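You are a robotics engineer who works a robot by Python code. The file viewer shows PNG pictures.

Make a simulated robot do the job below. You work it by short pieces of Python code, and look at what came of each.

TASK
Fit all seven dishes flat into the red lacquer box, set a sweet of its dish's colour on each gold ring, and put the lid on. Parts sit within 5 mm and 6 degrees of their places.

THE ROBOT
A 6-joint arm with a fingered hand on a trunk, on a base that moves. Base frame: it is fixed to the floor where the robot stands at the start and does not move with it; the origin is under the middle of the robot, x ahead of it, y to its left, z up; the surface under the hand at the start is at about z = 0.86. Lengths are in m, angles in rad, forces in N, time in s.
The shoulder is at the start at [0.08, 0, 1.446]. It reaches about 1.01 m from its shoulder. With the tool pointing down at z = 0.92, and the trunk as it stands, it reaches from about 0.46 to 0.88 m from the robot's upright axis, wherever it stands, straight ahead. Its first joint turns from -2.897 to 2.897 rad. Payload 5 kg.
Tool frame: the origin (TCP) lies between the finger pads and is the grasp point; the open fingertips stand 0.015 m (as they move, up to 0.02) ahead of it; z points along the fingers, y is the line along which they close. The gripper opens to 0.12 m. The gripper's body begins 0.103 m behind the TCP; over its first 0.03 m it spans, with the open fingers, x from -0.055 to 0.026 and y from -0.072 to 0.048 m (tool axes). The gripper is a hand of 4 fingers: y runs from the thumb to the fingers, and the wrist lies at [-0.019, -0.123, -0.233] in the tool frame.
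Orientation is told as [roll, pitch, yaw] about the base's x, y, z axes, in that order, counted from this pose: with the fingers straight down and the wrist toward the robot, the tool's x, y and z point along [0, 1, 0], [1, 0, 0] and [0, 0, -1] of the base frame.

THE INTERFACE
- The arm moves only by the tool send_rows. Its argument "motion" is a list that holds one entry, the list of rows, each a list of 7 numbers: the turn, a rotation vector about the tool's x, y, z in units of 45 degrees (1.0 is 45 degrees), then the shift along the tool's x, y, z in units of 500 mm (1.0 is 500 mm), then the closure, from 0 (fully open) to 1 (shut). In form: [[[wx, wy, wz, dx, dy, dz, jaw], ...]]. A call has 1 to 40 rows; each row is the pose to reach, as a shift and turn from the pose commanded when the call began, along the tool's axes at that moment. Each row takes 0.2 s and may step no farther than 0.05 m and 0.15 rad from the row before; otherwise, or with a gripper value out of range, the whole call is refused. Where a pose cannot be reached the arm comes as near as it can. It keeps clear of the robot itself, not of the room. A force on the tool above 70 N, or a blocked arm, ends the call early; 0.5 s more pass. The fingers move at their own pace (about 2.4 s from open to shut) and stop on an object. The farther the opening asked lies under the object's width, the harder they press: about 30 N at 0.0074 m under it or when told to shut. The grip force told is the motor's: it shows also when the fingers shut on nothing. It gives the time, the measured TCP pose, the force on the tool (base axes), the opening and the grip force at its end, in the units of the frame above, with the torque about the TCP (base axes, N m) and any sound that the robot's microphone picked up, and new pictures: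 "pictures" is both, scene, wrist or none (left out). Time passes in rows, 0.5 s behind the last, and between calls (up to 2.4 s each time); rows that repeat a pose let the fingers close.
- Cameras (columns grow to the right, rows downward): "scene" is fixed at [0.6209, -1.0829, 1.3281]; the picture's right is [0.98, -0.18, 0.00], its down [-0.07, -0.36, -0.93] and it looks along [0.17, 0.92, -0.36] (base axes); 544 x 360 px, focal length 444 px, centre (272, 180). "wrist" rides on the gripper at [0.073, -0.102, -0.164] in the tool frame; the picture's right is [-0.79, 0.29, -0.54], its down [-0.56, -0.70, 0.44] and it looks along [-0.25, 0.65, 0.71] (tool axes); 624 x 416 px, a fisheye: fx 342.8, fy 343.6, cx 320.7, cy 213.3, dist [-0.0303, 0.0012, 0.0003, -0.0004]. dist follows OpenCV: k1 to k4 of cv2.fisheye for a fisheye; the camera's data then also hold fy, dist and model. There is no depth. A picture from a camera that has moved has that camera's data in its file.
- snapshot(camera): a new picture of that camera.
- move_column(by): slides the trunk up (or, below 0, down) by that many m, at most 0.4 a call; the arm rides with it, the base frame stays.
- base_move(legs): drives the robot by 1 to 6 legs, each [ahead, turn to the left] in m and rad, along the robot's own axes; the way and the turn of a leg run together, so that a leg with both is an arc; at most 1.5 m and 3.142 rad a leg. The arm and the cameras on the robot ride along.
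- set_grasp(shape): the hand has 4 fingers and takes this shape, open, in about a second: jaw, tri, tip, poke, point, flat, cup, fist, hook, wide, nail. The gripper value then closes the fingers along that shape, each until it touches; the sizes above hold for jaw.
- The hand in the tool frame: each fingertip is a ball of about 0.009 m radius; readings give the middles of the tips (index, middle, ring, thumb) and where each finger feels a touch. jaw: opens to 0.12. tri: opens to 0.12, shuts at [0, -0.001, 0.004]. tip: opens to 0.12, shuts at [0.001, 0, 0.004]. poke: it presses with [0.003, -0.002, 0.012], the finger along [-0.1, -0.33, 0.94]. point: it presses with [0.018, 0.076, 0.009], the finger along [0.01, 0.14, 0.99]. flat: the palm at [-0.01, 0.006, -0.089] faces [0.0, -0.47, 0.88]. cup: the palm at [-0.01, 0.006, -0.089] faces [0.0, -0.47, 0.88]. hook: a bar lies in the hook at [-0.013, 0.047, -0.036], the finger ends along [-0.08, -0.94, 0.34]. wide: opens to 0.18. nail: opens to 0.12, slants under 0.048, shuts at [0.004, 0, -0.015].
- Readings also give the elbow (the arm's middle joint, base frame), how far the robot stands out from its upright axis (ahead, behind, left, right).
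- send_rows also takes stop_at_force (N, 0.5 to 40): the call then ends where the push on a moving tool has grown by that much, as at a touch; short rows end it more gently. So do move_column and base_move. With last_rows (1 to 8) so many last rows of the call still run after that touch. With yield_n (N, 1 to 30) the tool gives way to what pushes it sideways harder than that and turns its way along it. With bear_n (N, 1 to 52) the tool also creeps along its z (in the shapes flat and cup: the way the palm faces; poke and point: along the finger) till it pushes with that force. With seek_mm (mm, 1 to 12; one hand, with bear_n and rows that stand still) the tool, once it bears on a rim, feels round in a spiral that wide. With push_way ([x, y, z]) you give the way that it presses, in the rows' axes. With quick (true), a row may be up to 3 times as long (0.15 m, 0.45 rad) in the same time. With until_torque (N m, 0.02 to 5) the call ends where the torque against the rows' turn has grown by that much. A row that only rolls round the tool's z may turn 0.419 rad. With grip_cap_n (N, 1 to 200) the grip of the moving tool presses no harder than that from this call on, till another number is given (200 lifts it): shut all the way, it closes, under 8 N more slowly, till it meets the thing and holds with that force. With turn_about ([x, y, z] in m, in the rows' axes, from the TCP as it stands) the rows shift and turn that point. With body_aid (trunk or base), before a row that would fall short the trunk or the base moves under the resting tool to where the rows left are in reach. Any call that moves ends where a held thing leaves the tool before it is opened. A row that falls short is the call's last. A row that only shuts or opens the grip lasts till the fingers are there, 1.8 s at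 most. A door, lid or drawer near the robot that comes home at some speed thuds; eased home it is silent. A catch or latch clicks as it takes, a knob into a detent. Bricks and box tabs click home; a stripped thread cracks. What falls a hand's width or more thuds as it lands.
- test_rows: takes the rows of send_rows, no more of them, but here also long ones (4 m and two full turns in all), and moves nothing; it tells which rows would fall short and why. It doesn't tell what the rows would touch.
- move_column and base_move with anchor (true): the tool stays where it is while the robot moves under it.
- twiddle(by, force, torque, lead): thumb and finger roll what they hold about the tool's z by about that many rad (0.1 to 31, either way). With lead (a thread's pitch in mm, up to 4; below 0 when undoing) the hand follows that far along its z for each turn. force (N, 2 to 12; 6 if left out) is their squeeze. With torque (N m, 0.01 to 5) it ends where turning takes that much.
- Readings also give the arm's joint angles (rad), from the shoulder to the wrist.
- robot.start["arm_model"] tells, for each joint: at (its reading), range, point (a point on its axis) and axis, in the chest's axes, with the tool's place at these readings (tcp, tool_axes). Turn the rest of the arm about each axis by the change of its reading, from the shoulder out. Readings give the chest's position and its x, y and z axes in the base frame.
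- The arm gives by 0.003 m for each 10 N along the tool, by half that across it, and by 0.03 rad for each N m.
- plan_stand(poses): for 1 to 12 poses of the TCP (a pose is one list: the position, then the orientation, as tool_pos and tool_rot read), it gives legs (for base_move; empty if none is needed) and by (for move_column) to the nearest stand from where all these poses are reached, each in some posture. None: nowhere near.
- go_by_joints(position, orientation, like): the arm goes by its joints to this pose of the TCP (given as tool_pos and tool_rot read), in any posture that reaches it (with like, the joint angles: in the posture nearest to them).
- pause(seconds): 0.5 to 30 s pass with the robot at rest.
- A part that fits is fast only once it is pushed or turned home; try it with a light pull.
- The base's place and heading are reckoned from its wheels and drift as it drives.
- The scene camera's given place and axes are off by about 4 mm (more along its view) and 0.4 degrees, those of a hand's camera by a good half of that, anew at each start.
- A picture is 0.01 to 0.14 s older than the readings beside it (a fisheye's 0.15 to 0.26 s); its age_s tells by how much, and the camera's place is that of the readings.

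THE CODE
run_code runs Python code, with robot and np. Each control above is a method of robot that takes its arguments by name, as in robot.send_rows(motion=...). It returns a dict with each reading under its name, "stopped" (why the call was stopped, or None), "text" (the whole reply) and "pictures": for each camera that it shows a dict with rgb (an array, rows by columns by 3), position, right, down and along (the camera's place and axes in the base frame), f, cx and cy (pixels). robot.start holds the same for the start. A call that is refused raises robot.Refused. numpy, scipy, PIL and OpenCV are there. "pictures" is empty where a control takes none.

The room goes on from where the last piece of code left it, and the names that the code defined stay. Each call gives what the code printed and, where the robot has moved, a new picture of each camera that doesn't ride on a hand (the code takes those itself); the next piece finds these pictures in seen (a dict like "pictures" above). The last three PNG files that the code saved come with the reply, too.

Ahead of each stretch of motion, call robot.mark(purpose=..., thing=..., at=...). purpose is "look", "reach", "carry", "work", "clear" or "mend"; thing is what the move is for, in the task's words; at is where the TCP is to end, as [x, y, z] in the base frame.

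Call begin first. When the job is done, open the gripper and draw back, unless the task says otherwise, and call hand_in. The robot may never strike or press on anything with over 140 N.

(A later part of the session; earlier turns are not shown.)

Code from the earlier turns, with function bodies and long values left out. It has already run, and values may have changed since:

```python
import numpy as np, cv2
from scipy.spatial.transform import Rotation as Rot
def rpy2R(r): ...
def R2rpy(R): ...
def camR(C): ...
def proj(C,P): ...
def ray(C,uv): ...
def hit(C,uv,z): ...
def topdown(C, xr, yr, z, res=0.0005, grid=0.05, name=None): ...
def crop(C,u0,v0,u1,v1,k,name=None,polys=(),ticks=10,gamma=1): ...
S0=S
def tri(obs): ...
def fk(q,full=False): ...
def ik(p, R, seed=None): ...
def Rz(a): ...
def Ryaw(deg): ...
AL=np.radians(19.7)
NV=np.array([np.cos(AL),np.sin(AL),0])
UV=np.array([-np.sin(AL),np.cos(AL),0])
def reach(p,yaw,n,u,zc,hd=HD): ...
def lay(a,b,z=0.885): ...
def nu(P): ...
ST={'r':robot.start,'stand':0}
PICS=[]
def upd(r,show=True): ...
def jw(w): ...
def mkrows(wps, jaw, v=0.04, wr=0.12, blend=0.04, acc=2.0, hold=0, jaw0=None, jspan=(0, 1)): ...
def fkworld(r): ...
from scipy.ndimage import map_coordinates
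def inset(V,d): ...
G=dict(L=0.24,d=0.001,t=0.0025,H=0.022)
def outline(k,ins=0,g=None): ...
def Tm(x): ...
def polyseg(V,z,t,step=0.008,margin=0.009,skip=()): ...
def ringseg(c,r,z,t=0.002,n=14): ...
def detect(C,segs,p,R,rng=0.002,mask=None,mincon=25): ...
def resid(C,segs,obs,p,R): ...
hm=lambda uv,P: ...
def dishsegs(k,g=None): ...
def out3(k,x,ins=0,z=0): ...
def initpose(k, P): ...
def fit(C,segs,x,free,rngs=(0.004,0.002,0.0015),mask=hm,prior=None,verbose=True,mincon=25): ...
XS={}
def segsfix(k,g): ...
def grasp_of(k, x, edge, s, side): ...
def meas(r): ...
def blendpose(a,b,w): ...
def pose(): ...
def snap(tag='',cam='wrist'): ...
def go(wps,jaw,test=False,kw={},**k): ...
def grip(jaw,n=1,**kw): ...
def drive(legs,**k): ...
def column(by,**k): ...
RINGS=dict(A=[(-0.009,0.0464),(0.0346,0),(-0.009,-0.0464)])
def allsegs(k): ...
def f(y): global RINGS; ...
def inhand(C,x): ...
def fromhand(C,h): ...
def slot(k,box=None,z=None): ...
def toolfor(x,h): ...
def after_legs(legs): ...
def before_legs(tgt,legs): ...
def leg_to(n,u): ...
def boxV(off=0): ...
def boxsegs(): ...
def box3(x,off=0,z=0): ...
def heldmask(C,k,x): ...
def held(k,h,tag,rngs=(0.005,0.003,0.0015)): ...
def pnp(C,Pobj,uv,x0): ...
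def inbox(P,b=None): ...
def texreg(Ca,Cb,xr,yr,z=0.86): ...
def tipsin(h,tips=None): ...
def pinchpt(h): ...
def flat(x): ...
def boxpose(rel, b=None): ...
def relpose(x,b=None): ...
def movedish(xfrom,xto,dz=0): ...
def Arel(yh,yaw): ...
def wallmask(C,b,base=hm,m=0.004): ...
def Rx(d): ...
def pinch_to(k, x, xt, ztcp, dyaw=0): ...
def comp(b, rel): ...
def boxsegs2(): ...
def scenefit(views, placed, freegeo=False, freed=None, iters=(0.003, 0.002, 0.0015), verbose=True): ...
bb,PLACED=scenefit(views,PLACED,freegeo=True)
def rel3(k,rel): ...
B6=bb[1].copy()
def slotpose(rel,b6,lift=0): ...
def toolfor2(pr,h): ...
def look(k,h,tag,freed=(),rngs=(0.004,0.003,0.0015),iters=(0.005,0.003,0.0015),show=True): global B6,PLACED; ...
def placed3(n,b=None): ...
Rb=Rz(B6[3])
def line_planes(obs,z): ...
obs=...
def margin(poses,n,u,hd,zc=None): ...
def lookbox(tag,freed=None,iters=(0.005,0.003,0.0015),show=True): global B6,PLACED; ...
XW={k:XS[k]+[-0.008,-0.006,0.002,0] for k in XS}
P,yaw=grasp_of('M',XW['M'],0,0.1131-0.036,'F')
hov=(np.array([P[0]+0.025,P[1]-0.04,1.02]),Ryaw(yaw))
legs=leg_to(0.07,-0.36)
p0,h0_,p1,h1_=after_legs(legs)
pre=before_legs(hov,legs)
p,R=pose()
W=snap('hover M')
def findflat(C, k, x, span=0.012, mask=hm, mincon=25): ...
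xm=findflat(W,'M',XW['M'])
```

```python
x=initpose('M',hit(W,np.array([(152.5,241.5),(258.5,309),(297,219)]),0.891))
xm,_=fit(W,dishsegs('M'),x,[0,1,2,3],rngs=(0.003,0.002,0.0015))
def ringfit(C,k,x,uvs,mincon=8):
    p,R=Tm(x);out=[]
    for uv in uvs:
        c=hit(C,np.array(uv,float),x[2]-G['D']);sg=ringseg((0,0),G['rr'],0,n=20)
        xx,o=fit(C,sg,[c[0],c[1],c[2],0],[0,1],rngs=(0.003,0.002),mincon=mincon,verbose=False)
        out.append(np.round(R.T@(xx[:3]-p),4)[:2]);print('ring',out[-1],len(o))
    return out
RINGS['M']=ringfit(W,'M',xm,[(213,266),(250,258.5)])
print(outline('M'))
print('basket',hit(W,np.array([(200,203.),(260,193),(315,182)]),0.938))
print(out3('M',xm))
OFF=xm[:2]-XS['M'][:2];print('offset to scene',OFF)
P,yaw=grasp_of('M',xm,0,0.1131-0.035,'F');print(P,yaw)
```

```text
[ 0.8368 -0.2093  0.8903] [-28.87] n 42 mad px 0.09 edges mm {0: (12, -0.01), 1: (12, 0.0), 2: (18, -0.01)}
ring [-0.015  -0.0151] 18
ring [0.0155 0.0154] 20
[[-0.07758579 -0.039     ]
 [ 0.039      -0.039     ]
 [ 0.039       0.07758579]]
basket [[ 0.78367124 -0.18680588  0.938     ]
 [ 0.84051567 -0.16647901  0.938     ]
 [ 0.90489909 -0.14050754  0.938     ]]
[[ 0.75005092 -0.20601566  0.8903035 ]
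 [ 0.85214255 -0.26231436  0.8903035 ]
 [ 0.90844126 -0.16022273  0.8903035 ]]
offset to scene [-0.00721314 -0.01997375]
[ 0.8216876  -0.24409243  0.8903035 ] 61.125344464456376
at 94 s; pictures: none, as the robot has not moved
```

```python
def pick(k,x,edge,s,side,w=0.022,depth=0.0045,via=None,force=18,mincon=25,relook=True):
    P,yaw=grasp_of(k,x,edge,s,side);R=Ryaw(yaw);P=P-R[:,1]*0.0012
    top=np.r_[P[:2],x[2]+0.02];p,_=pose()
    via=np.r_[P[:2],x[2]+0.05] if via is None else via
    go([(via,R),(top,R)],jw(w),v=0.03,blend=0.03,jaw0=ST['jaw'],jspan=(0,0.6))
    if relook:
        W=snap('low '+k);x2,o=fit(W,allsegs(k),x,[0,1,3],rngs=(0.004,0.002),mincon=mincon,prior=lambda y:(y-x)[[0,1,3]]*[60,60,20])
        if np.linalg.norm(x2[:2]-x[:2])<0.006: x=x2
        P,yaw=grasp_of(k,x,edge,s,side);R=Ryaw(yaw);P=P-R[:,1]*0.0012
    r=go([(np.r_[P[:2],x[2]-depth],R)],jw(w),v=0.006,acc=1,kw=dict(stop_at_force=4))
    if r['stopped']: return x,None
    grip(1.0,1,grip_cap_n=force)
    W=snap('gripped '+k);x2,o=fit(W,allsegs(k),x,[0,1,3],rngs=(0.004,0.002),mincon=mincon,prior=lambda y:(y-x)[[0,1,3]]*[60,60,20])
    h=inhand(W,x2);print(tipsin(h).tolist());return x2,h
xm,hM0=pick('M',xm,0,0.1131-0.035,'F',via=np.array([0.822,-0.25,0.945]))
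if hM0 is not None:
    print(ST['r']['grip_force'])
    crop(PICS[-1],150,100,450,416,3,'b.png',ticks=50,polys=[out3('M',xm)])
```

```text
t 95.5 stop None pos [0.821, -0.245, 0.9101] rpy [ 0.2  0.2 61. ] F [-0.3, -0.5, -0.4] T [-0.02, -0.02, -0.05] w 0.0229 gf 0.1
  | joints allow a turn about the tool's z of: [2.269, -0.873]
pic 34 low M
[ 0.8347 -0.2057  0.8903] [-28.56] n 23 mad px 0.09 edges mm {-1: (2, -1.36), 0: (11, 0.03), 2: (10, 0.03)}
t 97.0 stop None pos [0.8197, -0.241, 0.8866] rpy [-0.3 -0.1 61.4] F [0.1, -0.3, 2.1] T [0.05, -0.03, 0.02] w 0.0227 gf 0.1
  | touch: [[0.0148, 0.0201, 0.0149], -, -, -]
  | joints allow a turn about the tool's z of: [2.443, -1.396]
t 98.7 stop None pos [0.8199, -0.241, 0.8865] rpy [-0.3 -0.4 61.2] F [1.6, 1.1, 2.9] T [0.09, -0.02, -0.05] w 0.0014 gf 17.9
  | mean force: [0.71, 0.91, 2.84]
  | touch: [[0.0106, 0.0058, 0.0091], [-0.0104, 0.003, 0.0037], -, [0.0004, 0.0001, 0.0018]]
  | joints allow a turn about the tool's z of: [2.443, -1.396]
tips [[0.0106, 0.0089, 0.0046], [-0.011, 0.0103, 0.0044], [-0.0333, -0.0082, -0.0726], [0.0006, -0.0065, 0.0021]]
pic 35 gripped M
[ 0.8342 -0.207   0.8903] [-28.61] n 15 mad px 0.10 edges mm {0: (7, -0.01), 2: (8, -0.02)}
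[[-0.0073, -0.0283, -0.0089], [0.0143, -0.0269, -0.0086], [0.0027, -0.0437, -0.0064]]
17.9
at 99 s; pictures: scene, b.png
```

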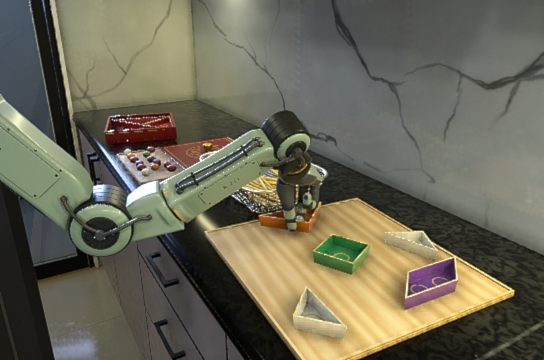

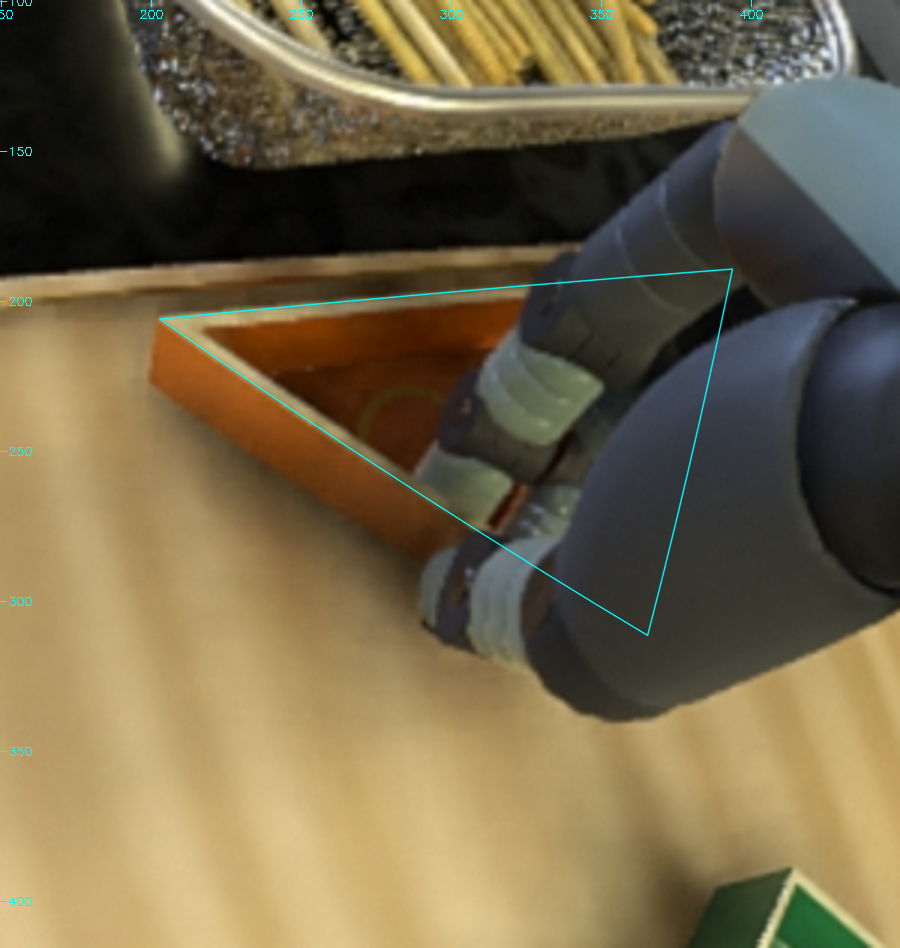

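```python
robot.mark(purpose='carry',thing='orange dish',at=[0.35,0.62,0.888])
def tilted(h,d): c=np.array([0,0.002,0.003]);return c+Rx(d)@(h[0]-c),Rx(d)@h[1]
DRIFT=np.array([0.001,-0.014,0,0,0,0])
B6=B6+DRIFT;B6[4:]=0;B6[2]=0.9055
relM0=np.array([-0.035,-0.073,-np.pi/2])
hM=tilted(hM0,13)
hov=toolfor2(slotpose(relM0,B6,0.105),hM);dn=toolfor2(slotpose(relM0,B6,0),hM)
x0=boxpose(relM0,B6);x1=boxpose([-0.081,-0.081,-np.pi/2],B6)
g0=grasp_of('M',x0,2,0.078,'T');g1=grasp_of('M',x1,2,0.078,'T')
ps=[hov,dn,(g0[0],Ryaw(g0[1])),(g1[0],Ryaw(g1[1])),(g1[0]+[0.03,0,0.12],Ryaw(0))]
for u in (0.15,0.25,0.35,0.45):
    legs=leg_to(0.04,u);p0,h0_,p1,h1_=after_legs(legs);print(u,round(np.degrees(h1_-AL),1),margin(ps,0.04,u,h1_),np.round(before_legs(hov,legs)[0],3))
```

```text
0.15 -89.6 ok(el1.78 j5-1.78 j60.7) ok(el1.65 j5-1.60 j60.9) ok(el1.57 j5-1.46 j60.0) ok(el1.71 j5-1.52 j60.1) ok(el1.58 j5-1.93 j60.8) [0.512 0.153 0.992]
0.25 -90.3 ok(el2.04 j5-1.80 j60.6) ok(el1.90 j5-1.58 j60.8) ok(el1.76 j5-1.54 j6-0.1) ok(el1.90 j5-1.59 j6-0.0) ok(el1.83 j5-1.98 j60.6) [0.547 0.066 0.992]
0.35 -90.7 ok(el2.23 j5-1.79 j60.4) ok(el2.09 j5-1.53 j60.6) ok(el1.87 j5-1.60 j6-0.2) ok(el2.01 j5-1.65 j6-0.2) NO(el2.01 j5-2.01 j60.5) [ 0.585 -0.023  0.992]
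0.45 -91.1 ok(el2.36 j5-1.76 j60.3) ok(el2.21 j5-1.45 j60.4) ok(el1.91 j5-1.66 j6-0.4) ok(el2.05 j5-1.70 j6-0.4) NO(el2.13 j5-2.01 j60.3) [ 0.624 -0.111  0.992]
at 99 s; pictures: none, as the robot has not moved
```

```python
legs=leg_to(0.04,0.24);hov=(hov[0]+[0,0,0.008],hov[1]);pre=before_legs(hov,legs)
p,R=pose();R1=R@Rx(-12)
wps=[(p+[-0.002,-0.008,0.016],R@Rx(-6)),(p+[-0.01,-0.035,0.05],R1),(np.array([0.76,-0.26,1.0]),blendpose((p,R1),pre,0.15)[1]),pre]
go(wps,1.0,test=True,v=0.036,acc=3)
r=go(wps,1.0,v=0.036,acc=3);print(r['fingertips'])
W,xl,hM=held('M',hM,'M carried',rngs=(0.006,0.004,0.002));print(tipsin(hM))
crop(W,150,100,450,416,3,'a.png',ticks=50,polys=[out3('M',xl)])
```

```text
19 would fall short: row 16, 17, 18, 19 (row 16: the arm would meet the robot's body; short by 0.033 m and 0.07 rad; no clear posture reaches the last pose from here; it does with the base -0.2 m ahead and 0.0 to the left; it does with the tool turned by [0.297, 0.419, 0.087] rad about the base axes; with body_aid the robot looks for a place from which the rows are in reach)
fingertips at the last pose, as now bent (base frame): [[0.55, 0.086, 0.997], [0.554, 0.065, 0.999], [0.524, 0.037, 1.069], [0.536, 0.073, 0.996]]
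t 102.3 stop None pos [0.5882, 0.005, 1.0008] rpy [ -0.1 -12.9  18.9] F [0.0, -0.9, 0.0] T [0.06, 0.04, -0.01] w 0.0007 gf 18.1
  | touch: [[0.0107, 0.0034, 0.0032], [-0.011, 0.0039, 0.0034], -, [-0.0006, -0.0003, 0.0045]]
  | out of reach, approached as far as the arm can: row 16 (row 16: the arm would meet the robot's body; short by 0.033 m and 0.07 rad)
  | joints allow a turn about the tool's z of: [0.0, -1.571]
[[0.011, 0.01, 0.0044], [-0.011, 0.0103, 0.0044], [-0.0332, -0.0045, -0.0787], [0.0006, -0.0065, 0.0021]]
pic 36 M carried
[0.6865 0.0425 0.9395] [-73.36  -2.5    4.38] n 26 mad px 0.15 edges mm {-1: (3, 0.01), 0: (11, 0.03), 2: (12, -0.15)}
  in hand [0.0041 0.0883 0.0836] [ 162.1    1.5 -178.1]
[[-0.0022 -0.099   0.0513]
 [ 0.0198 -0.0979  0.0511]
 [ 0.0088 -0.115   0.0483]]
at 102 s; pictures: scene, a.png
```

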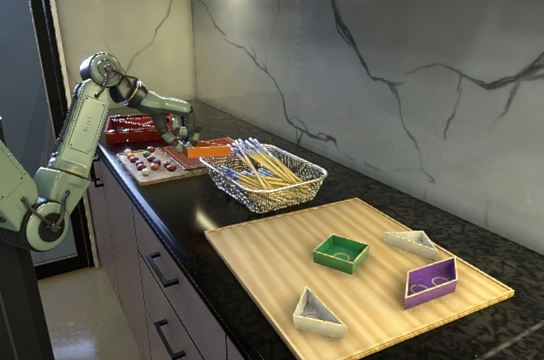

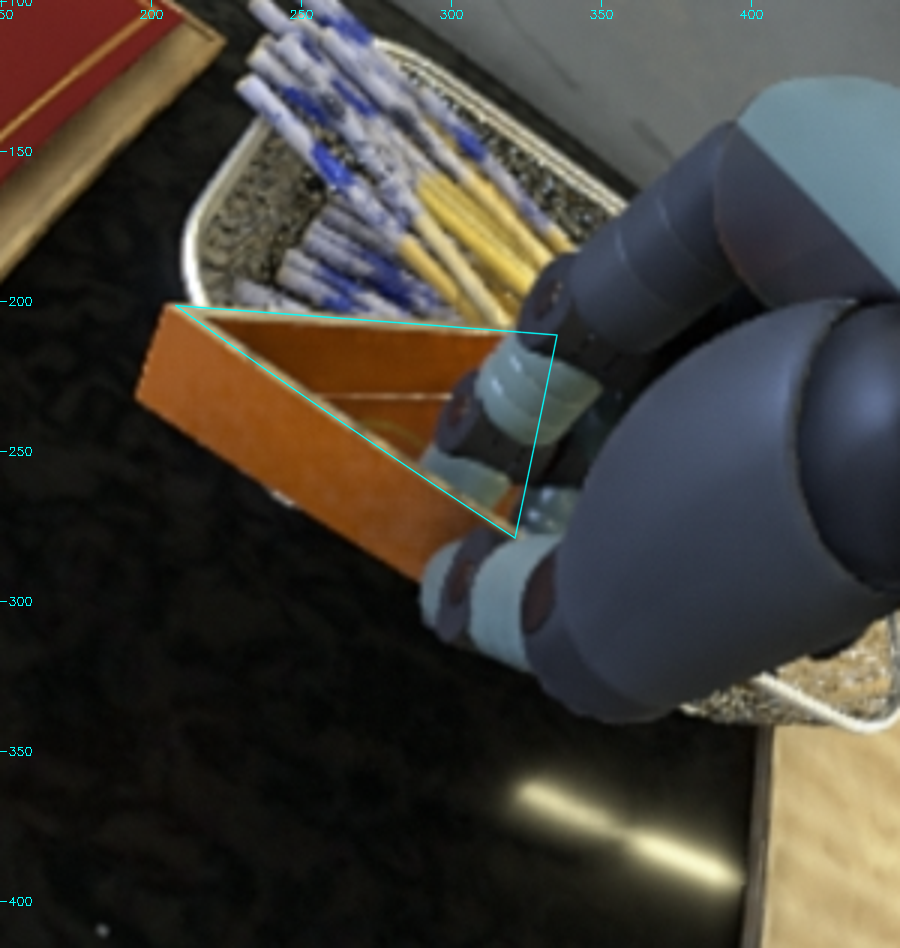

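```python
print(ST['r']['joint angles'],ST['r']['elbow'])
def pinchmid(tips): tips=np.array(tips);return ((tips[0]+tips[1])/2+tips[3])/2 if ST['r']['shape']!='tip' else (tips[0]+tips[3])/2
def held(k,h,tag,rngs=(0.005,0.003,0.0015),W=None,mincon=20):
    W=snap(tag) if W is None else W;m=W['tp']+W['tR']@pinchmid(W['tips'])
    def pr(x):
        p,R=Tm(x);d=R.T@(m-p)-ST['pin'];return d*[350,350,200]
    x,o=fit(W,allsegs(k),fromhand(W,h),[0,1,2,3,4,5],rngs=rngs,prior=pr,mincon=mincon);h=inhand(W,x)
    print('  in hand turn',np.round(np.degrees(Rot.from_matrix(h[1]@ST['h0'][1].T).as_rotvec()),1),'pin drift',np.round(pr(x)/[350,350,200]*1e3,1));return W,x,h
def setpin(h,tips): ST['h0']=h;ST['pin']=h[1].T@(pinchmid(tips)-h[0])
setpin(hM0,PICS[35]['tips'])
W,xl,hM=held('M',tilted(hM0,14),'',W=W,rngs=(0.004,0.003,0.0015))
crop(W,150,150,450,350,4,'a.png',ticks=50,polys=[out3('M',xl),out3('M',xl,0.00125,-G['H'])])
def testposes(ps):
    p0,Rc=pose();rows=[[*(Rot.from_matrix(Rc.T@R).as_rotvec()/(np.pi/4)),*(Rc.T@(np.array(p)-p0)/0.5),ST['jaw']] for p,R in ps]
    return robot.test_rows(motion=[[[float(v) for v in r] for r in rows]])['text'].split('\n')[0]
hov=toolfor2(slotpose(relM0,B6,0.11),hM);dn=toolfor2(slotpose(relM0,B6,0),hM)
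ps=[hov,dn,(g0[0],Ryaw(g0[1])),(g1[0],Ryaw(g1[1])),(g1[0]+[0.03,0,0.06],Ryaw(45))]
for n,u in ((0.03,0.35),(0.03,0.45),(0.03,0.55),(0.0,0.35),(0.0,0.45),(0.0,0.55)):
    legs=leg_to(n,u);p0,h0_,p1,h1_=after_legs(legs);print(n,u,round(np.degrees(h1_-AL),1),testposes([before_legs(q,legs) for q in ps])[:150])
```

```text
[-2.122, 0.325, 0.0, 2.213, -0.478, -1.751, 0.346] [0.3014, -0.2523, 0.9416]
[0.6245 0.0195 1.0032] [-73.26  -2.8    3.64] n 15 mad px 0.09 edges mm {0: (7, 0.03), 2: (8, -0.01)}
  in hand turn [17.2 -1.8  2. ] pin drift [ 0.1  0.  -0. ]
0.03 0.35 -89.1 every row is in reach
0.03 0.45 -89.7 every row is in reach
0.03 0.55 -90.1 every row is in reach
0.0 0.35 -84.3 every row is in reach
0.0 0.45 -85.5 every row is in reach
0.0 0.55 -86.4 every row is in reach
at 102 s; pictures: scene, a.png
```

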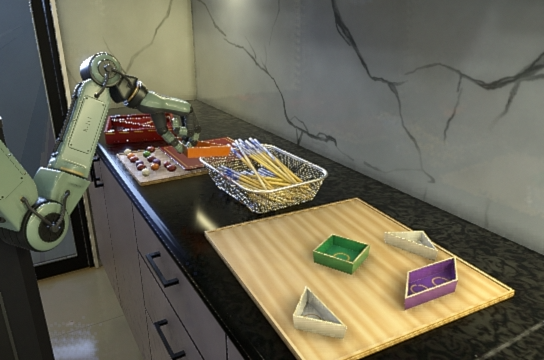

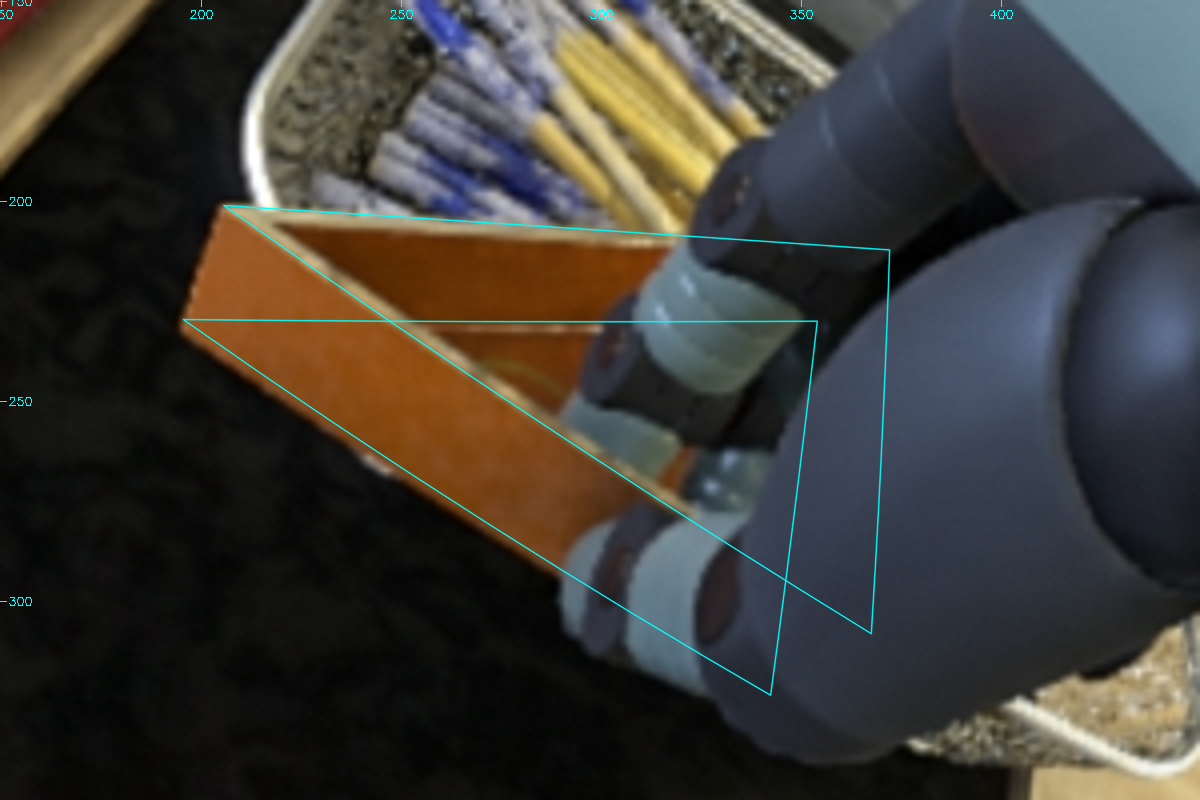

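```python
_go=go
def go(wps,jaw,test=False,kw={},**k):
    rows=mkrows(wps,jaw,**k);t=robot.test_rows(motion=[rows])['text'].split('\n')[0]
    if test: print(len(rows),t);return
    if 'every row is in reach' not in t: raise RuntimeError(t)
    return _go(wps,jaw,kw=kw,**k)
legs=leg_to(0.025,0.37)
r=drive(legs)
def findbox(W,mk,span=0.02):
    global B6
    img=W['rgb'].astype(float)[...,:2].mean(2);c=[];n=[]
    for nm,(k,rel) in PLACED.items():
        for s in allsegs(k):
            c.append(np.r_[rel[:2],-G['dz']]+Rz(rel[2])@s[0]);n.append(Rz(rel[2])@s[2])
    c=np.array(c);n=np.array(n);best=None
    for da in np.radians([-1,0,1]):
        p,R=Tm([B6[0],B6[1],B6[2],B6[3]+da]);P0=p+c@R.T;N=n@R.T;U=proj(W,P0)
        ok=np.array([(not mk(uv,P)) and 0<uv[0]<624 and 0<uv[1]<416 for uv,P in zip(U,P0)])
        for dx in np.arange(-span,span+1e-9,0.0012):
            for dy in np.arange(-span,span+1e-9,0.0012):
                P=P0[ok]+[dx,dy,0];v=[]
                for o in (0,-0.003,0.003):
                    uv=proj(W,P+N[ok]*o);v.append(map_coordinates(img,[uv[:,1],uv[:,0]],order=1,mode='nearest'))
                sc=np.clip(np.minimum(v[0]-v[1],v[0]-v[2]),-30,40).sum()
                if best is None or sc>best[0]: best=(sc,dx,dy,da)
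    print('coarse',np.round(best,4));B6=np.array([B6[0]+best[1],B6[1]+best[2],B6[2],B6[3]+best[3],0,0])
def look(k,h,tag,freed=(),rngs=(0.004,0.003,0.0015),iters=(0.004,0.003,0.0015),show=True,coarse=0,W=None,mincon=20):
    global B6,PLACED
    W,xl,h=held(k,h,tag,rngs=rngs,W=W,mincon=mincon)
    mk=heldmask(W,k,xl)
    if coarse: findbox(W,mk,coarse)
    bb,PLACED=scenefit([[W,B6.copy(),mk]],PLACED,freed=list(freed),iters=iters);B6=bb[0]
    print('  bottom',np.round(inbox(out3(k,xl,0,-G['H']),B6)*1e3,1).tolist());print('  rim',np.round(inbox(out3(k,xl),B6)*1e3,1).tolist())
    p,R=Tm(xl);pb,Rb=Tm(B6);rel=Rb.T@(p-pb);Rr=Rb.T@R
    print('  rel',np.round(rel*1e3,1),np.round(np.degrees(Rot.from_matrix(Rr).as_euler('zyx')),2))
    if show: crop(W,0,0,624,416,2,'b.png',ticks=50,gamma=0.7,polys=[out3(k,xl),box3(B6)]+[placed3(n) for n in PLACED])
    return W,xl,h
W,xl,hM=look('M',hM,'M over box',coarse=0.02)
```

```text
t 106.9 stop None pos [0.3102, 0.6575, 0.9999] rpy [ -0.1 -12.8  18.7] F [1.0, -0.3, -1.1] T [-0.01, 0.04, -0.01] w 0.0015 gf 17.8
  | touch: [[0.0108, 0.0025, 0.0026], [-0.012, 0.0029, 0.0021], -, [-0.0001, 0.0, 0.0038]]
base n,u,head [0.0151 0.3554] -86.68 q [-2.121, 0.325, 0.0, 2.213, -0.476, -1.751, 0.344]
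pic 37 M over box
[0.3464 0.672  1.0011] [-72.55  -3.14   4.4 ] n 16 mad px 0.09 edges mm {0: (7, -0.03), 2: (9, -0.06)}
  in hand turn [18.  -1.7  1. ] pin drift [ 0.2  0.  -0.1]
coarse [1.7711138e+03 4.0000000e-04 1.1200000e-02 0.0000000e+00]
box [0.4176 0.6999 0.9041] [5.57 0.24 0.33] {'box': 63, 'A': 65, 'B': 29}
  A [ 1.2 80.9] -89.88
  B [80.1 -1.5] 180.3
  mad 0.121 Li 0.2404 dz 0.0135
  bottom [[-130.1, 46.3, 73.5], [-105.9, -67.7, 77.5], [7.8, -44.0, 67.6]]
  rim [[-128.2, 47.5, 97.4], [-104.1, -66.5, 101.4], [9.6, -42.8, 91.5]]
  rel [-74.1 -20.4  96.8] [-78.02   4.37  -2.97]
at 107 s; pictures: scene, b.png
```

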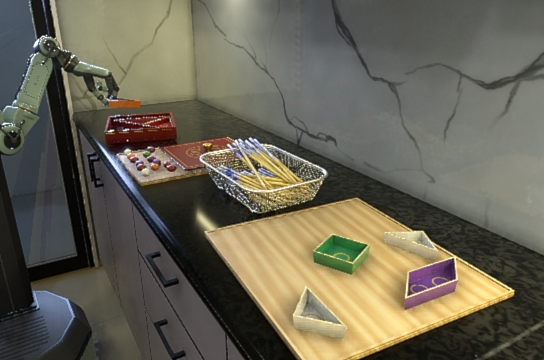

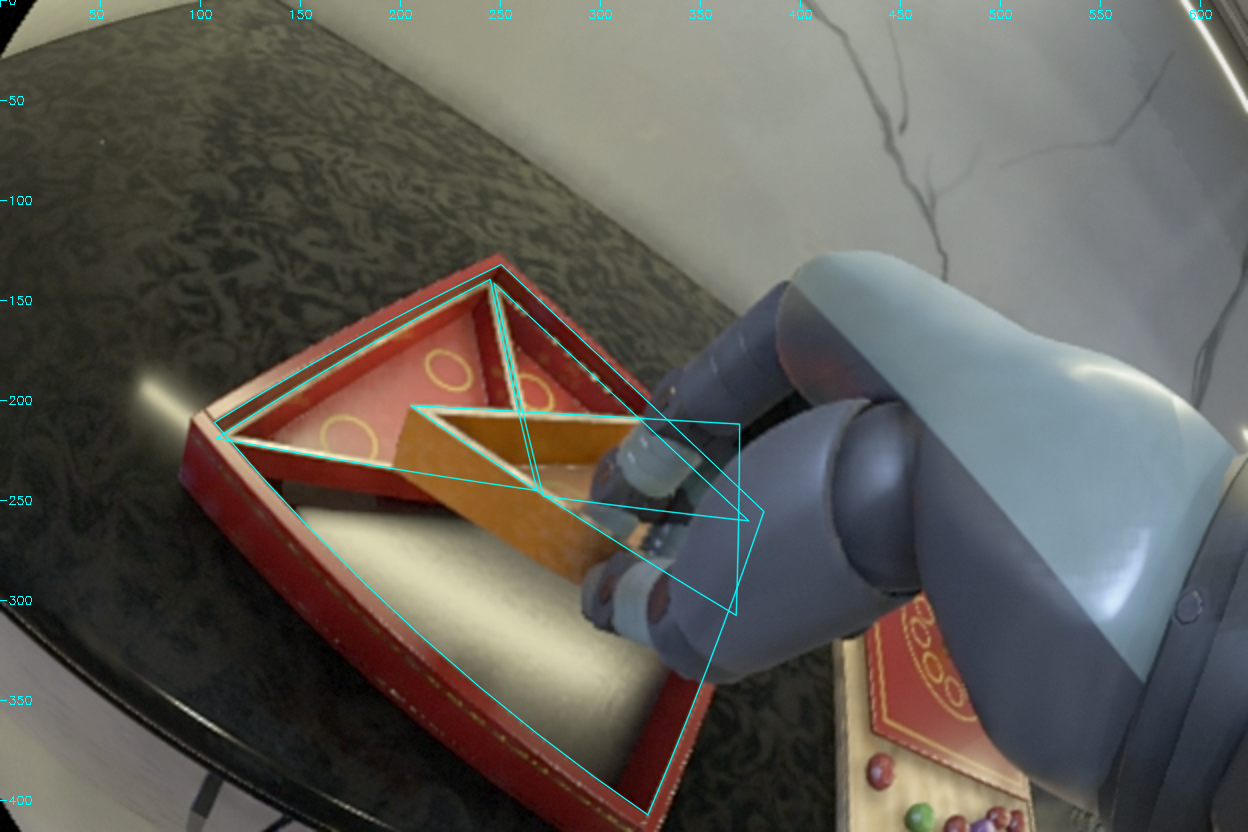

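```python
relM0=np.array([-0.036,-0.0715,-np.pi/2])
def flatb(b6): return np.r_[b6[:2],0.9050,b6[3],0,0]
Bf=flatb(B6)
t1=toolfor2(slotpose(relM0,Bf,0.055),tilted(hM0,13));t2=toolfor2(slotpose(relM0,Bf,0.0),hM0)
t1=(np.r_[t2[0][:2],t1[0][2]],t1[1]);t2=(np.r_[t2[0][:2],0.888],t2[1]);print(t1[0],t2[0])
r=go([t1],1.0,v=0.025,wr=0.08)
W,xl,hM=look('M',hM,'M low',show=False)
```

```text
[0.35208257 0.61837285 0.9417364 ] [0.35208257 0.61837285 0.888     ]
t 108.4 stop None pos [0.3526, 0.6195, 0.9403] rpy [  0.1 -13.1   5.4] F [0.2, 0.4, -1.4] T [0.02, 0.03, -0.01] w 0.0008 gf 17.7
  | touch: [[0.012, 0.0028, 0.0028], [-0.0123, 0.0037, 0.0028], -, [0.0002, -0.001, 0.0053]]
  | joints allow a turn about the tool's z of: [0.175, -1.92]
pic 38 M low
[0.39  0.626 0.943] [-83.52  -0.19   5.13] n 15 mad px 0.07 edges mm {0: (7, -0.0), 2: (8, -0.04)}
  in hand turn [18.1  0.4 -0.9] pin drift [ 0.3 -0.2 -0.9]
box [0.4207 0.6975 0.9023] [5.04 0.01 0.1 ] {'box': 80, 'A': 98, 'B': 77}
  A [ 1.2 80.9] -89.88
  B [80.1 -1.5] 180.3
  mad 0.125 Li 0.2404 dz 0.0135
  bottom [[-79.8, 8.1, 20.7], [-76.9, -108.5, 20.0], [39.2, -105.5, 9.8]]
  rim [[-77.7, 8.0, 44.6], [-74.8, -108.6, 43.9], [41.3, -105.6, 33.7]]
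  rel [-37.  -68.6  40.7] [-88.57   5.02   0.25]
at 108 s; pictures: scene
```

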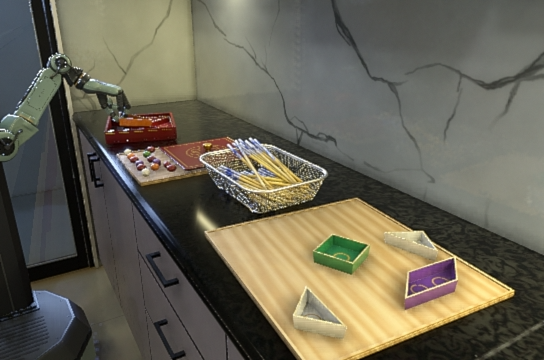

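```python
p,R=pose();Rb=Rz(B6[3]);yaw=np.degrees(R2rpy(R)[2])-1.4
P=p+Rb@[0.002,-0.002,0]
r=go([(np.r_[P[:2],0.905],Ryaw(yaw)@Rx(-5)),(np.r_[P[:2],0.885],Ryaw(yaw))],1.0,v=0.005,wr=0.06,acc=1,blend=0.01,kw=dict(stop_at_force=3.5))
W,xl,hM2=look('M',hM0,'M down',rngs=(0.005,0.003,0.0015))
```

```text
t 111.8 stop stopped in row 13: the force on the tool changed by as much as was asked; the commanded pose now lies on the row's line, as far along as the tool got pos [0.3542, 0.6164, 0.8873] rpy [ 0.2 -0.4  4.2] F [0.4, -1.1, 2.0] T [0.0, -0.02, 0.01] w 0.0001 gf 18.2
  | touch: [[0.0123, 0.0016, 0.0055], [-0.0118, 0.0018, 0.0041], -, [-0.0001, -0.0025, 0.0024]]
  | joints allow a turn about the tool's z of: [0.698, -1.92]
  | stopped in row 13: the force on the tool changed by as much as was asked; the commanded pose now lies on the row's line, as far along as the tool got
pic 39 M down
[0.39   0.624  0.8882] [-82.34   4.36   2.83] n 20 mad px 0.11 edges mm {-1: (3, 0.72), 0: (8, 0.02), 2: (9, -0.02)}
  in hand turn [ 2.7  4.3 -3.4] pin drift [ 0.5 -0.6  1.8]
box [0.4183 0.6989 0.904 ] [5.31 0.07 0.08] {'box': 70, 'A': 96, 'B': 89}
  A [ 1.2 80.9] -89.88
  B [80.1 -1.5] 180.3
  mad 0.115 Li 0.2404 dz 0.0135
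  bottom [[-78.1, 5.5, -31.9], [-73.5, -110.6, -41.3], [42.9, -105.6, -45.7]]
  rim [[-77.1, 3.7, -8.0], [-72.5, -112.5, -17.4], [43.9, -107.5, -21.8]]
  rel [-35.1 -72.  -15.7] [-87.74   2.35   4.52]
at 112 s; pictures: scene, b.png
```

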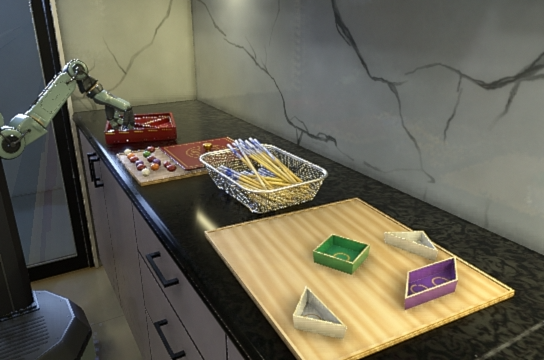

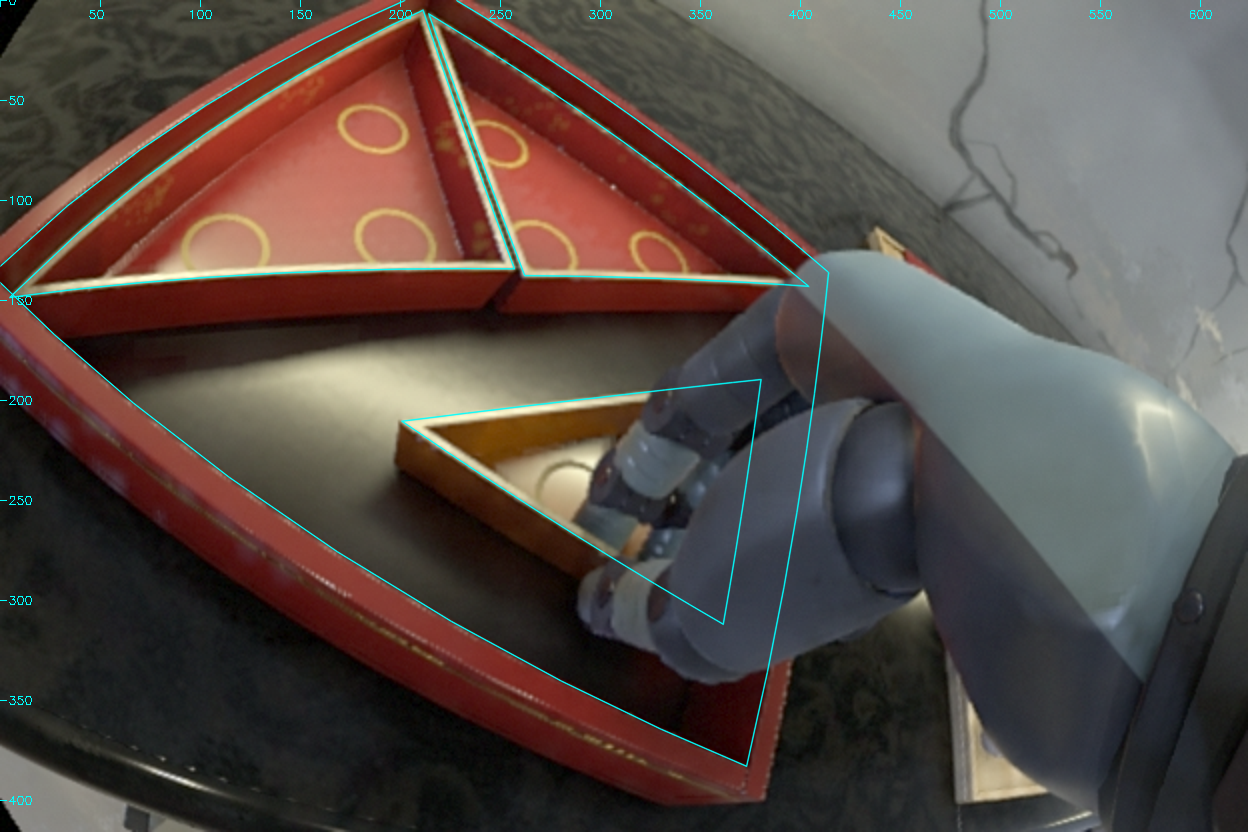

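```python
xm,_=fit(W,dishsegs('M'),[xl[0],xl[1],B6[2]-G['dz'],xl[3]-0.03],[0,1,3],rngs=(0.004,0.002));print(relpose(xm,B6))
grip(jw(0.02),1)
P,yaw=grasp_of('M',xm,2,0.078,'T');print(P,yaw)
robot.mark(purpose='reach',thing='orange dish',at=[float(P[0]),float(P[1]),0.891])
p,R=pose()
r=go([(p+[0.002,0,0.028],R),(np.r_[P[:2],0.916],Ryaw(yaw))],jw(0.02),v=0.02,blend=0.012)
W=snap('M regrip');PLACED['M']=('M',relpose(xm,B6))
bb,PLACED=scenefit([[W,B6.copy(),hm]],PLACED,freed=['M'],iters=(0.004,0.002,0.0015));B6=bb[0]
crop(W,0,0,624,416,2,'b.png',ticks=50,gamma=0.7,polys=[box3(B6)]+[placed3(n) for n in PLACED])
```

```text
[0.3899 0.6227 0.8905] [-84.89] n 17 mad px 0.01 edges mm {0: (8, 0.01), 2: (9, 0.0)}
[-0.03524348 -0.0732737  -1.5743037 ]
t 113.5 stop None pos [0.3543, 0.6166, 0.8875] rpy [ 0.2 -0.4  4.2] F [-0.9, 1.0, 1.3] T [0.05, -0.01, 0.03] w 0.02 gf 0.2
  | mean force: [0.03, 0.04, 0.31]
  | touch: [[0.0113, 0.0202, 0.0149], -, -, -]
  | joints allow a turn about the tool's z of: [0.698, -1.92]
tips [[0.01, 0.0188, 0.0055], [-0.0106, 0.0187, 0.0042], [-0.033, -0.009, -0.0654], [0.0001, -0.0218, 0.0034]]
[0.40773367 0.64177232 0.89053325] 50.11236997480821
t 115.7 stop None pos [0.4068, 0.6428, 0.9162] rpy [-0.3  0.2 50.1] F [1.0, -0.1, 0.5] T [0.01, -0.01, 0.0] w 0.0199 gf 0.0
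  | joints allow a turn about the tool's z of: [1.571, -1.396]
pic 40 M regrip
box [0.4187 0.6982 0.9056] [7.06 0.02 0.21] {'box': 80, 'A': 93, 'B': 31, 'M': 34}
  A [ 1.2 80.9] -89.88
  B [80.1 -1.5] 180.3
  M [-35.5 -73.5] -90.32
  mad 0.106 Li 0.2404 dz 0.0135
at 116 s; pictures: scene, b.png
```

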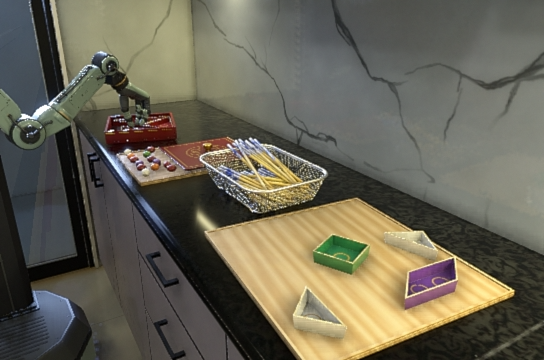

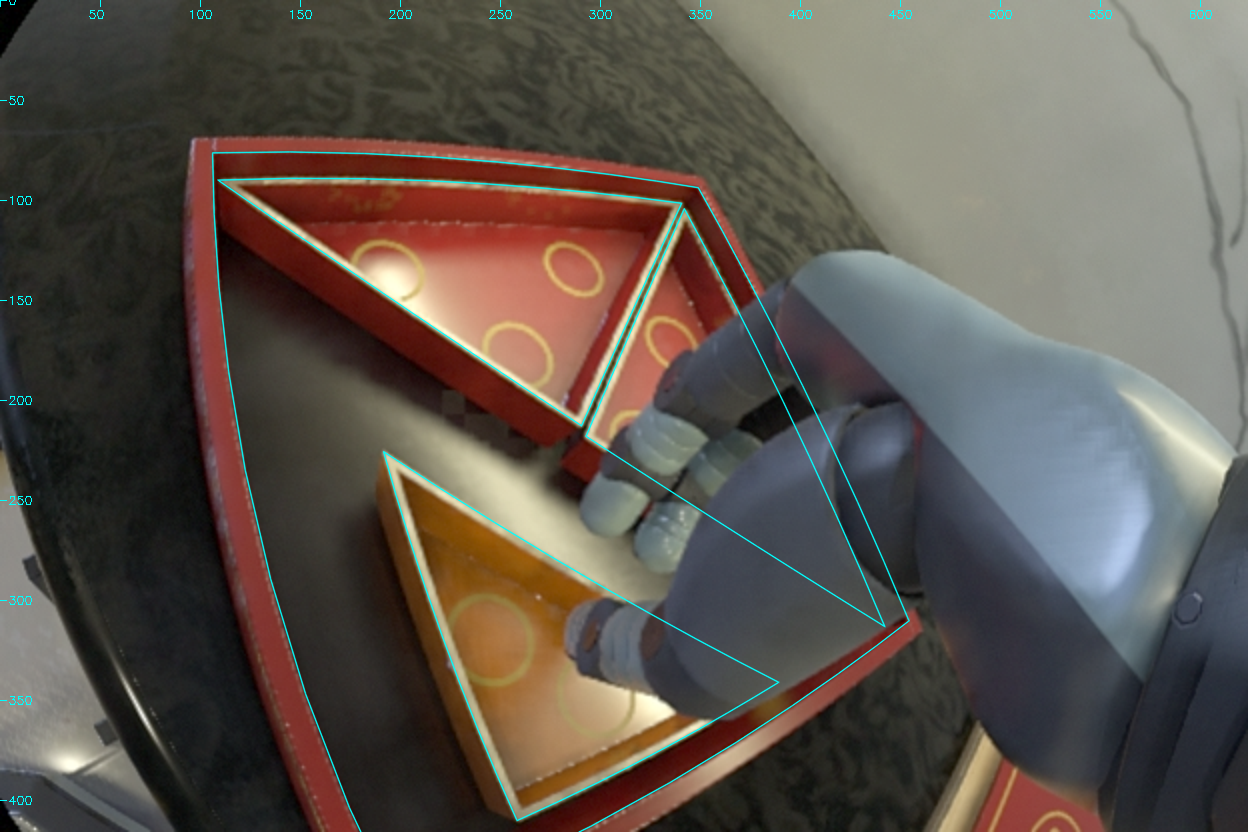

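```python
xm=boxpose(PLACED['M'][1],B6);P,yaw=grasp_of('M',xm,2,0.078,'T');R=Ryaw(yaw);P=P-R[:,1]*0.0012
r=go([(np.r_[P[:2],0.8925],R)],jw(0.02),v=0.006,acc=1,kw=dict(stop_at_force=4))
grip(1.0,1,grip_cap_n=14)
robot.mark(purpose='work',thing='orange dish',at=[0.365,0.627,0.893])
wps=[movedish(xm,boxpose([-0.06,-0.078,-np.pi/2],B6),0.001),movedish(xm,boxpose([-0.0815,-0.0815,-np.pi/2],B6),0.001)]
r=go(wps,1.0,v=0.008,acc=1,kw=dict(stop_at_force=7))
PLACED['M']=('M',np.array([-0.08,-0.08,-np.pi/2]))
W=lookbox('M slid',freed=['M'],iters=(0.006,0.004,0.002,0.0015));print(np.round(rel3(*PLACED['M'])*1e3,1))
```

```text
t 117.3 stop None pos [0.4075, 0.6397, 0.8922] rpy [ 0.1 -0.1 51.7] F [-0.1, 0.6, 0.0] T [0.02, 0.01, 0.0] w 0.0199 gf 0.1
  | joints allow a turn about the tool's z of: [1.745, -1.396]
t 118.6 stop None pos [0.4075, 0.64, 0.892] rpy [ 0.  -0.1 51.7] F [-0.1, 0.7, 0.0] T [0.03, 0.01, -0.01] w 0.0 gf 14.4
  | mean force: [0.08, 0.32, 0.17]
  | touch: [[0.0115, 0.0012, 0.0035], [-0.0108, 0.0006, 0.0042], -, [0.0005, -0.003, 0.0045]]
  | joints allow a turn about the tool's z of: [1.745, -1.396]
tips [[0.0112, 0.0069, 0.0048], [-0.0118, 0.0066, 0.0047], [-0.0333, -0.0088, -0.0665], [-0.0004, -0.0106, 0.0032]]
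t 121.0 stop None pos [0.3635, 0.6289, 0.8926] rpy [-0.1 -0.2 51.7] F [0.9, 5.6, 0.2] T [0.0, -0.02, 0.0] w 0.0006 gf 14.0
  | touch: [[0.0113, 0.0005, 0.0038], [-0.0109, 0.0008, 0.0042], -, [0.0004, -0.002, 0.0028]]
  | joints allow a turn about the tool's z of: [1.571, -1.222]
pic 41 M slid
box [0.4166 0.6956 0.9049] [ 5.68 -0.03  0.32] {'box': 68, 'A': 85, 'B': 15, 'M': 18}
  A [ 1.2 80.9] -89.88
  B [80.1 -1.5] 180.3
  M [-79.1 -80.6] -89.78
  mad 0.126 Li 0.2404 dz 0.0135
[[-118.4   -3.1]
 [-118.  -119.7]
 [  -1.4 -119.3]]
at 121 s; pictures: scene, b.png
```

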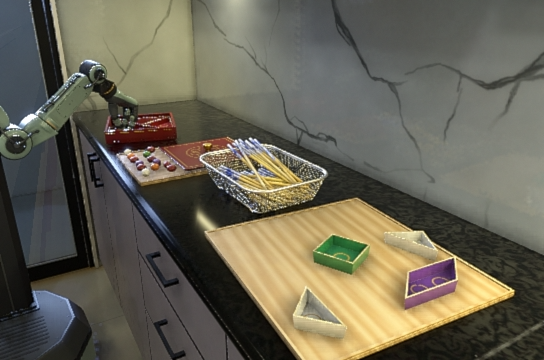

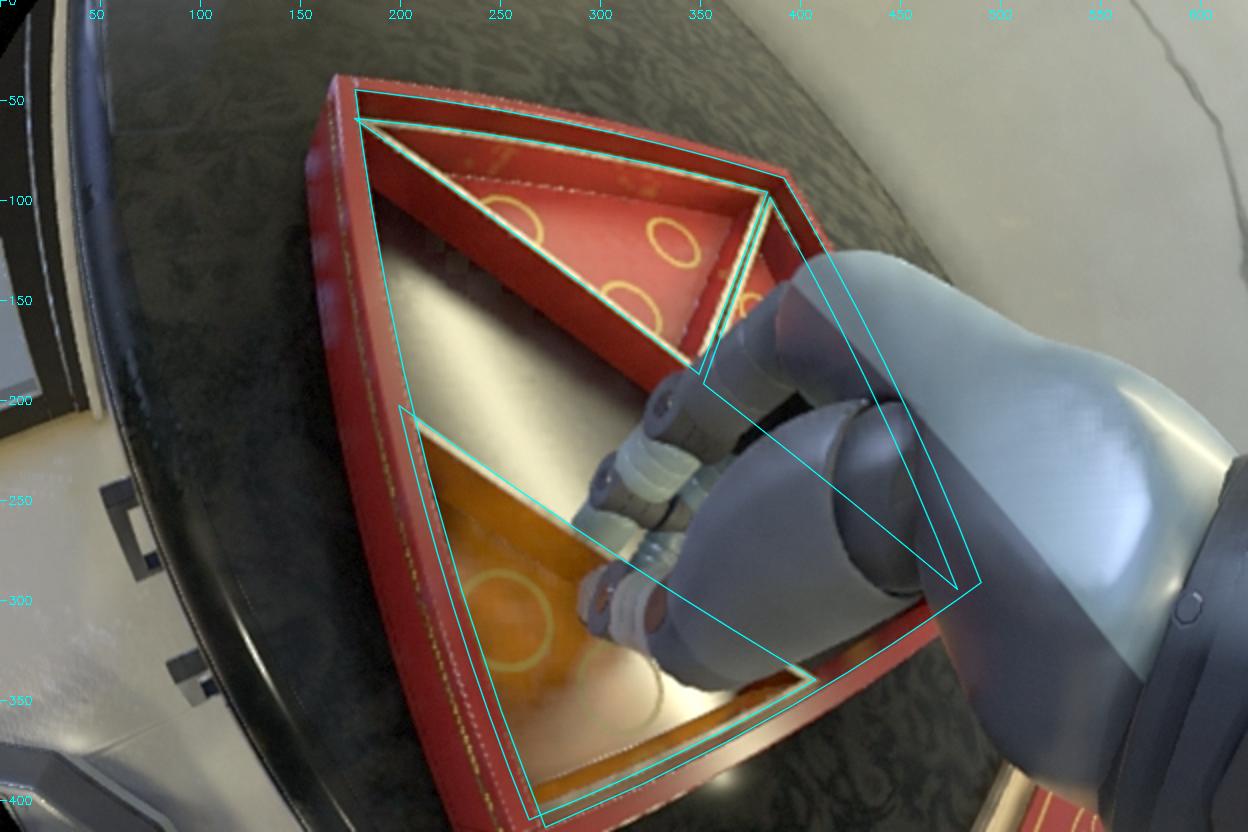

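```python
p,R=pose();Rb=Rz(B6[3])
r=go([(p+Rb@[-0.003,0.0012,0],R)],1.0,v=0.003,kw=dict(stop_at_force=6))
robot.mark(purpose='clear',thing='orange dish',at=[0.38,0.63,0.97])
grip(jw(0.022),1)
OFF=np.array([-0.0075,-0.019])
XW={k:XS[k]+[OFF[0],OFF[1],0.0015,0] for k in XS}
for s in (0.045,0.06,0.075):
  P,yaw=grasp_of('P',XW['P'],0,s,'T');print(s,P,yaw,nu(P))
  for n,u in ((0.085,-0.55),(0.085,-0.62),(0.085,-0.7)):
    legs=leg_to(n,u);p0,h0_,p1,h1_=after_legs(legs)
    print('  ',n,u,round(np.degrees(h1_-AL),1),margin([(P+[0,0,0.11],Ryaw(yaw)),(P,Ryaw(yaw))],n,u,h1_))
print(outline('P'))
```

```text
t 122.0 stop None pos [0.3619, 0.6291, 0.8931] rpy [-0.1 -0.1 51.7] F [3.7, 0.9, -0.8] T [-0.02, -0.02, -0.02] w 0.0 gf 14.1
  | touch: [[0.0113, 0.0023, 0.0048], [-0.0111, 0.0008, 0.0043], -, [0.0004, -0.0012, 0.0024]]
  | joints allow a turn about the tool's z of: [1.396, -1.222]
t 124.5 stop None pos [0.3615, 0.6291, 0.8932] rpy [ 0.1  0.  51.7] F [-0.9, 0.0, 0.8] T [0.01, 0.01, -0.03] w 0.0228 gf 0.2
  | mean force: [1.37, 0.79, -0.57]
  | joints allow a turn about the tool's z of: [1.396, -1.222]
tips [[0.0118, 0.0205, 0.0049], [-0.0112, 0.0209, 0.0052], [-0.0324, -0.0079, -0.0653], [0.0002, -0.0211, 0.0033]]
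0.045 [ 0.97961182 -0.53731725  0.8905    ] -73.96530720876525 [ 0.74114858 -0.83609086  0.8905    ]
   0.085 -0.55 -84.5 ok(el1.27 j5-1.98 j61.2) ok(el1.15 j5-1.80 j61.3)
   0.085 -0.62 -85.1 NO(el1.27 j5-2.01 j61.2) ok(el1.17 j5-1.87 j61.4)
   0.085 -0.7 -85.7 NO(el1.21 j5-2.01 j61.4) ok(el1.15 j5-1.94 j61.5)
0.06 [ 0.99402824 -0.53317396  0.8905    ] -73.96530720876525 [ 0.7561179  -0.83704978  0.8905    ]
   0.085 -0.55 -84.5 ok(el1.19 j5-1.95 j61.2) ok(el1.06 j5-1.77 j61.3)
   0.085 -0.62 -85.1 NO(el1.21 j5-2.01 j61.3) ok(el1.08 j5-1.84 j61.4)
   0.085 -0.7 -85.7 NO(el1.13 j5-2.01 j61.4) ok(el1.06 j5-1.90 j61.5)
0.075 [ 1.00844466 -0.52903067  0.8905    ] -73.96530720876525 [ 0.77108722 -0.83800871  0.8905    ]
   0.085 -0.55 -84.5 ok(el1.10 j5-1.92 j61.2) ok(el0.96 j5-1.73 j61.4)
   0.085 -0.62 -85.1 ok(el1.13 j5-1.99 j61.3) ok(el0.99 j5-1.80 j61.4)
   0.085 -0.7 -85.7 NO(el1.06 j5-2.01 j61.4) ok(el0.96 j5-1.86 j61.5)
[[-0.08758579 -0.029     ]
 [ 0.02958579 -0.029     ]
 [ 0.08758579  0.029     ]
 [-0.02958579  0.029     ]]
at 124 s; pictures: scene
```

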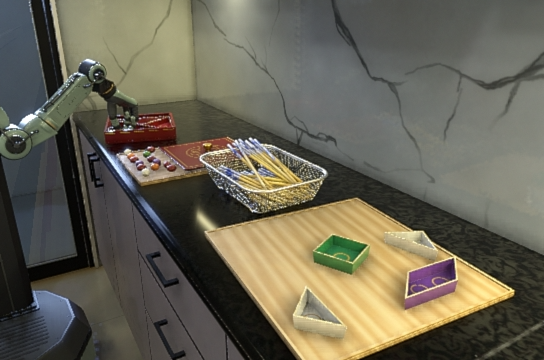

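```python
P,yaw=grasp_of('P',XW['P'],0,0.057,'T');Rp=Ryaw(yaw)
hov=(P+Rp@[-0.02,-0.035,0]+[0,0,0.115],Rp)
legs=leg_to(0.06,-0.47);p0,h0_,p1,h1_=after_legs(legs);print(legs,np.degrees(h1_-AL))
pre=before_legs(hov,legs);print(pre[0],margin([hov,(P,Rp)],0.06,-0.47,h1_))
p,R=pose()
robot.mark(purpose='reach',thing='purple dish',at=[float(P[0]),float(P[1]),0.888])
up=(p+[0.03,-0.02,0.085],Ryaw(40))
print(testposes([up,pre,before_legs((P,Rp),legs)]))
r=go([(p+[0,0,0.04],R),up],jw(0.022),blend=0.02)
W=lookbox('after M',freed=['M'],iters=(0.005,0.003,0.0015));print(np.round(rel3(*PLACED['M'])*1e3,1))
```

```text
[[0.8266373466247562, -0.0072268616459763005]] -87.09283492223264
[0.6423172  0.26147975 1.0055    ] ok(el1.11 j5-1.89 j61.2) ok(el0.76 j5-1.58 j61.3)
every row is in reach
t 125.8 stop None pos [0.3902, 0.6079, 0.9784] rpy [ 0.2  0.1 40.4] F [0.4, -0.6, 0.3] T [0.02, 0.01, -0.01] w 0.0228 gf 0.1
  | joints allow a turn about the tool's z of: [0.873, -1.047]
pic 42 after M
box [0.4202 0.6952 0.905 ] [ 4.72 -0.19 -0.  ] {'box': 62, 'A': 91, 'B': 60, 'M': 41}
  A [ 1.2 80.9] -89.88
  B [80.1 -1.5] 180.3
  M [-81.3 -80.7] -90.1
  mad 0.106 Li 0.2404 dz 0.0135
[[-120.2   -3. ]
 [-120.4 -119.6]
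 [  -3.8 -119.8]]
at 126 s; pictures: scene, b.png
```

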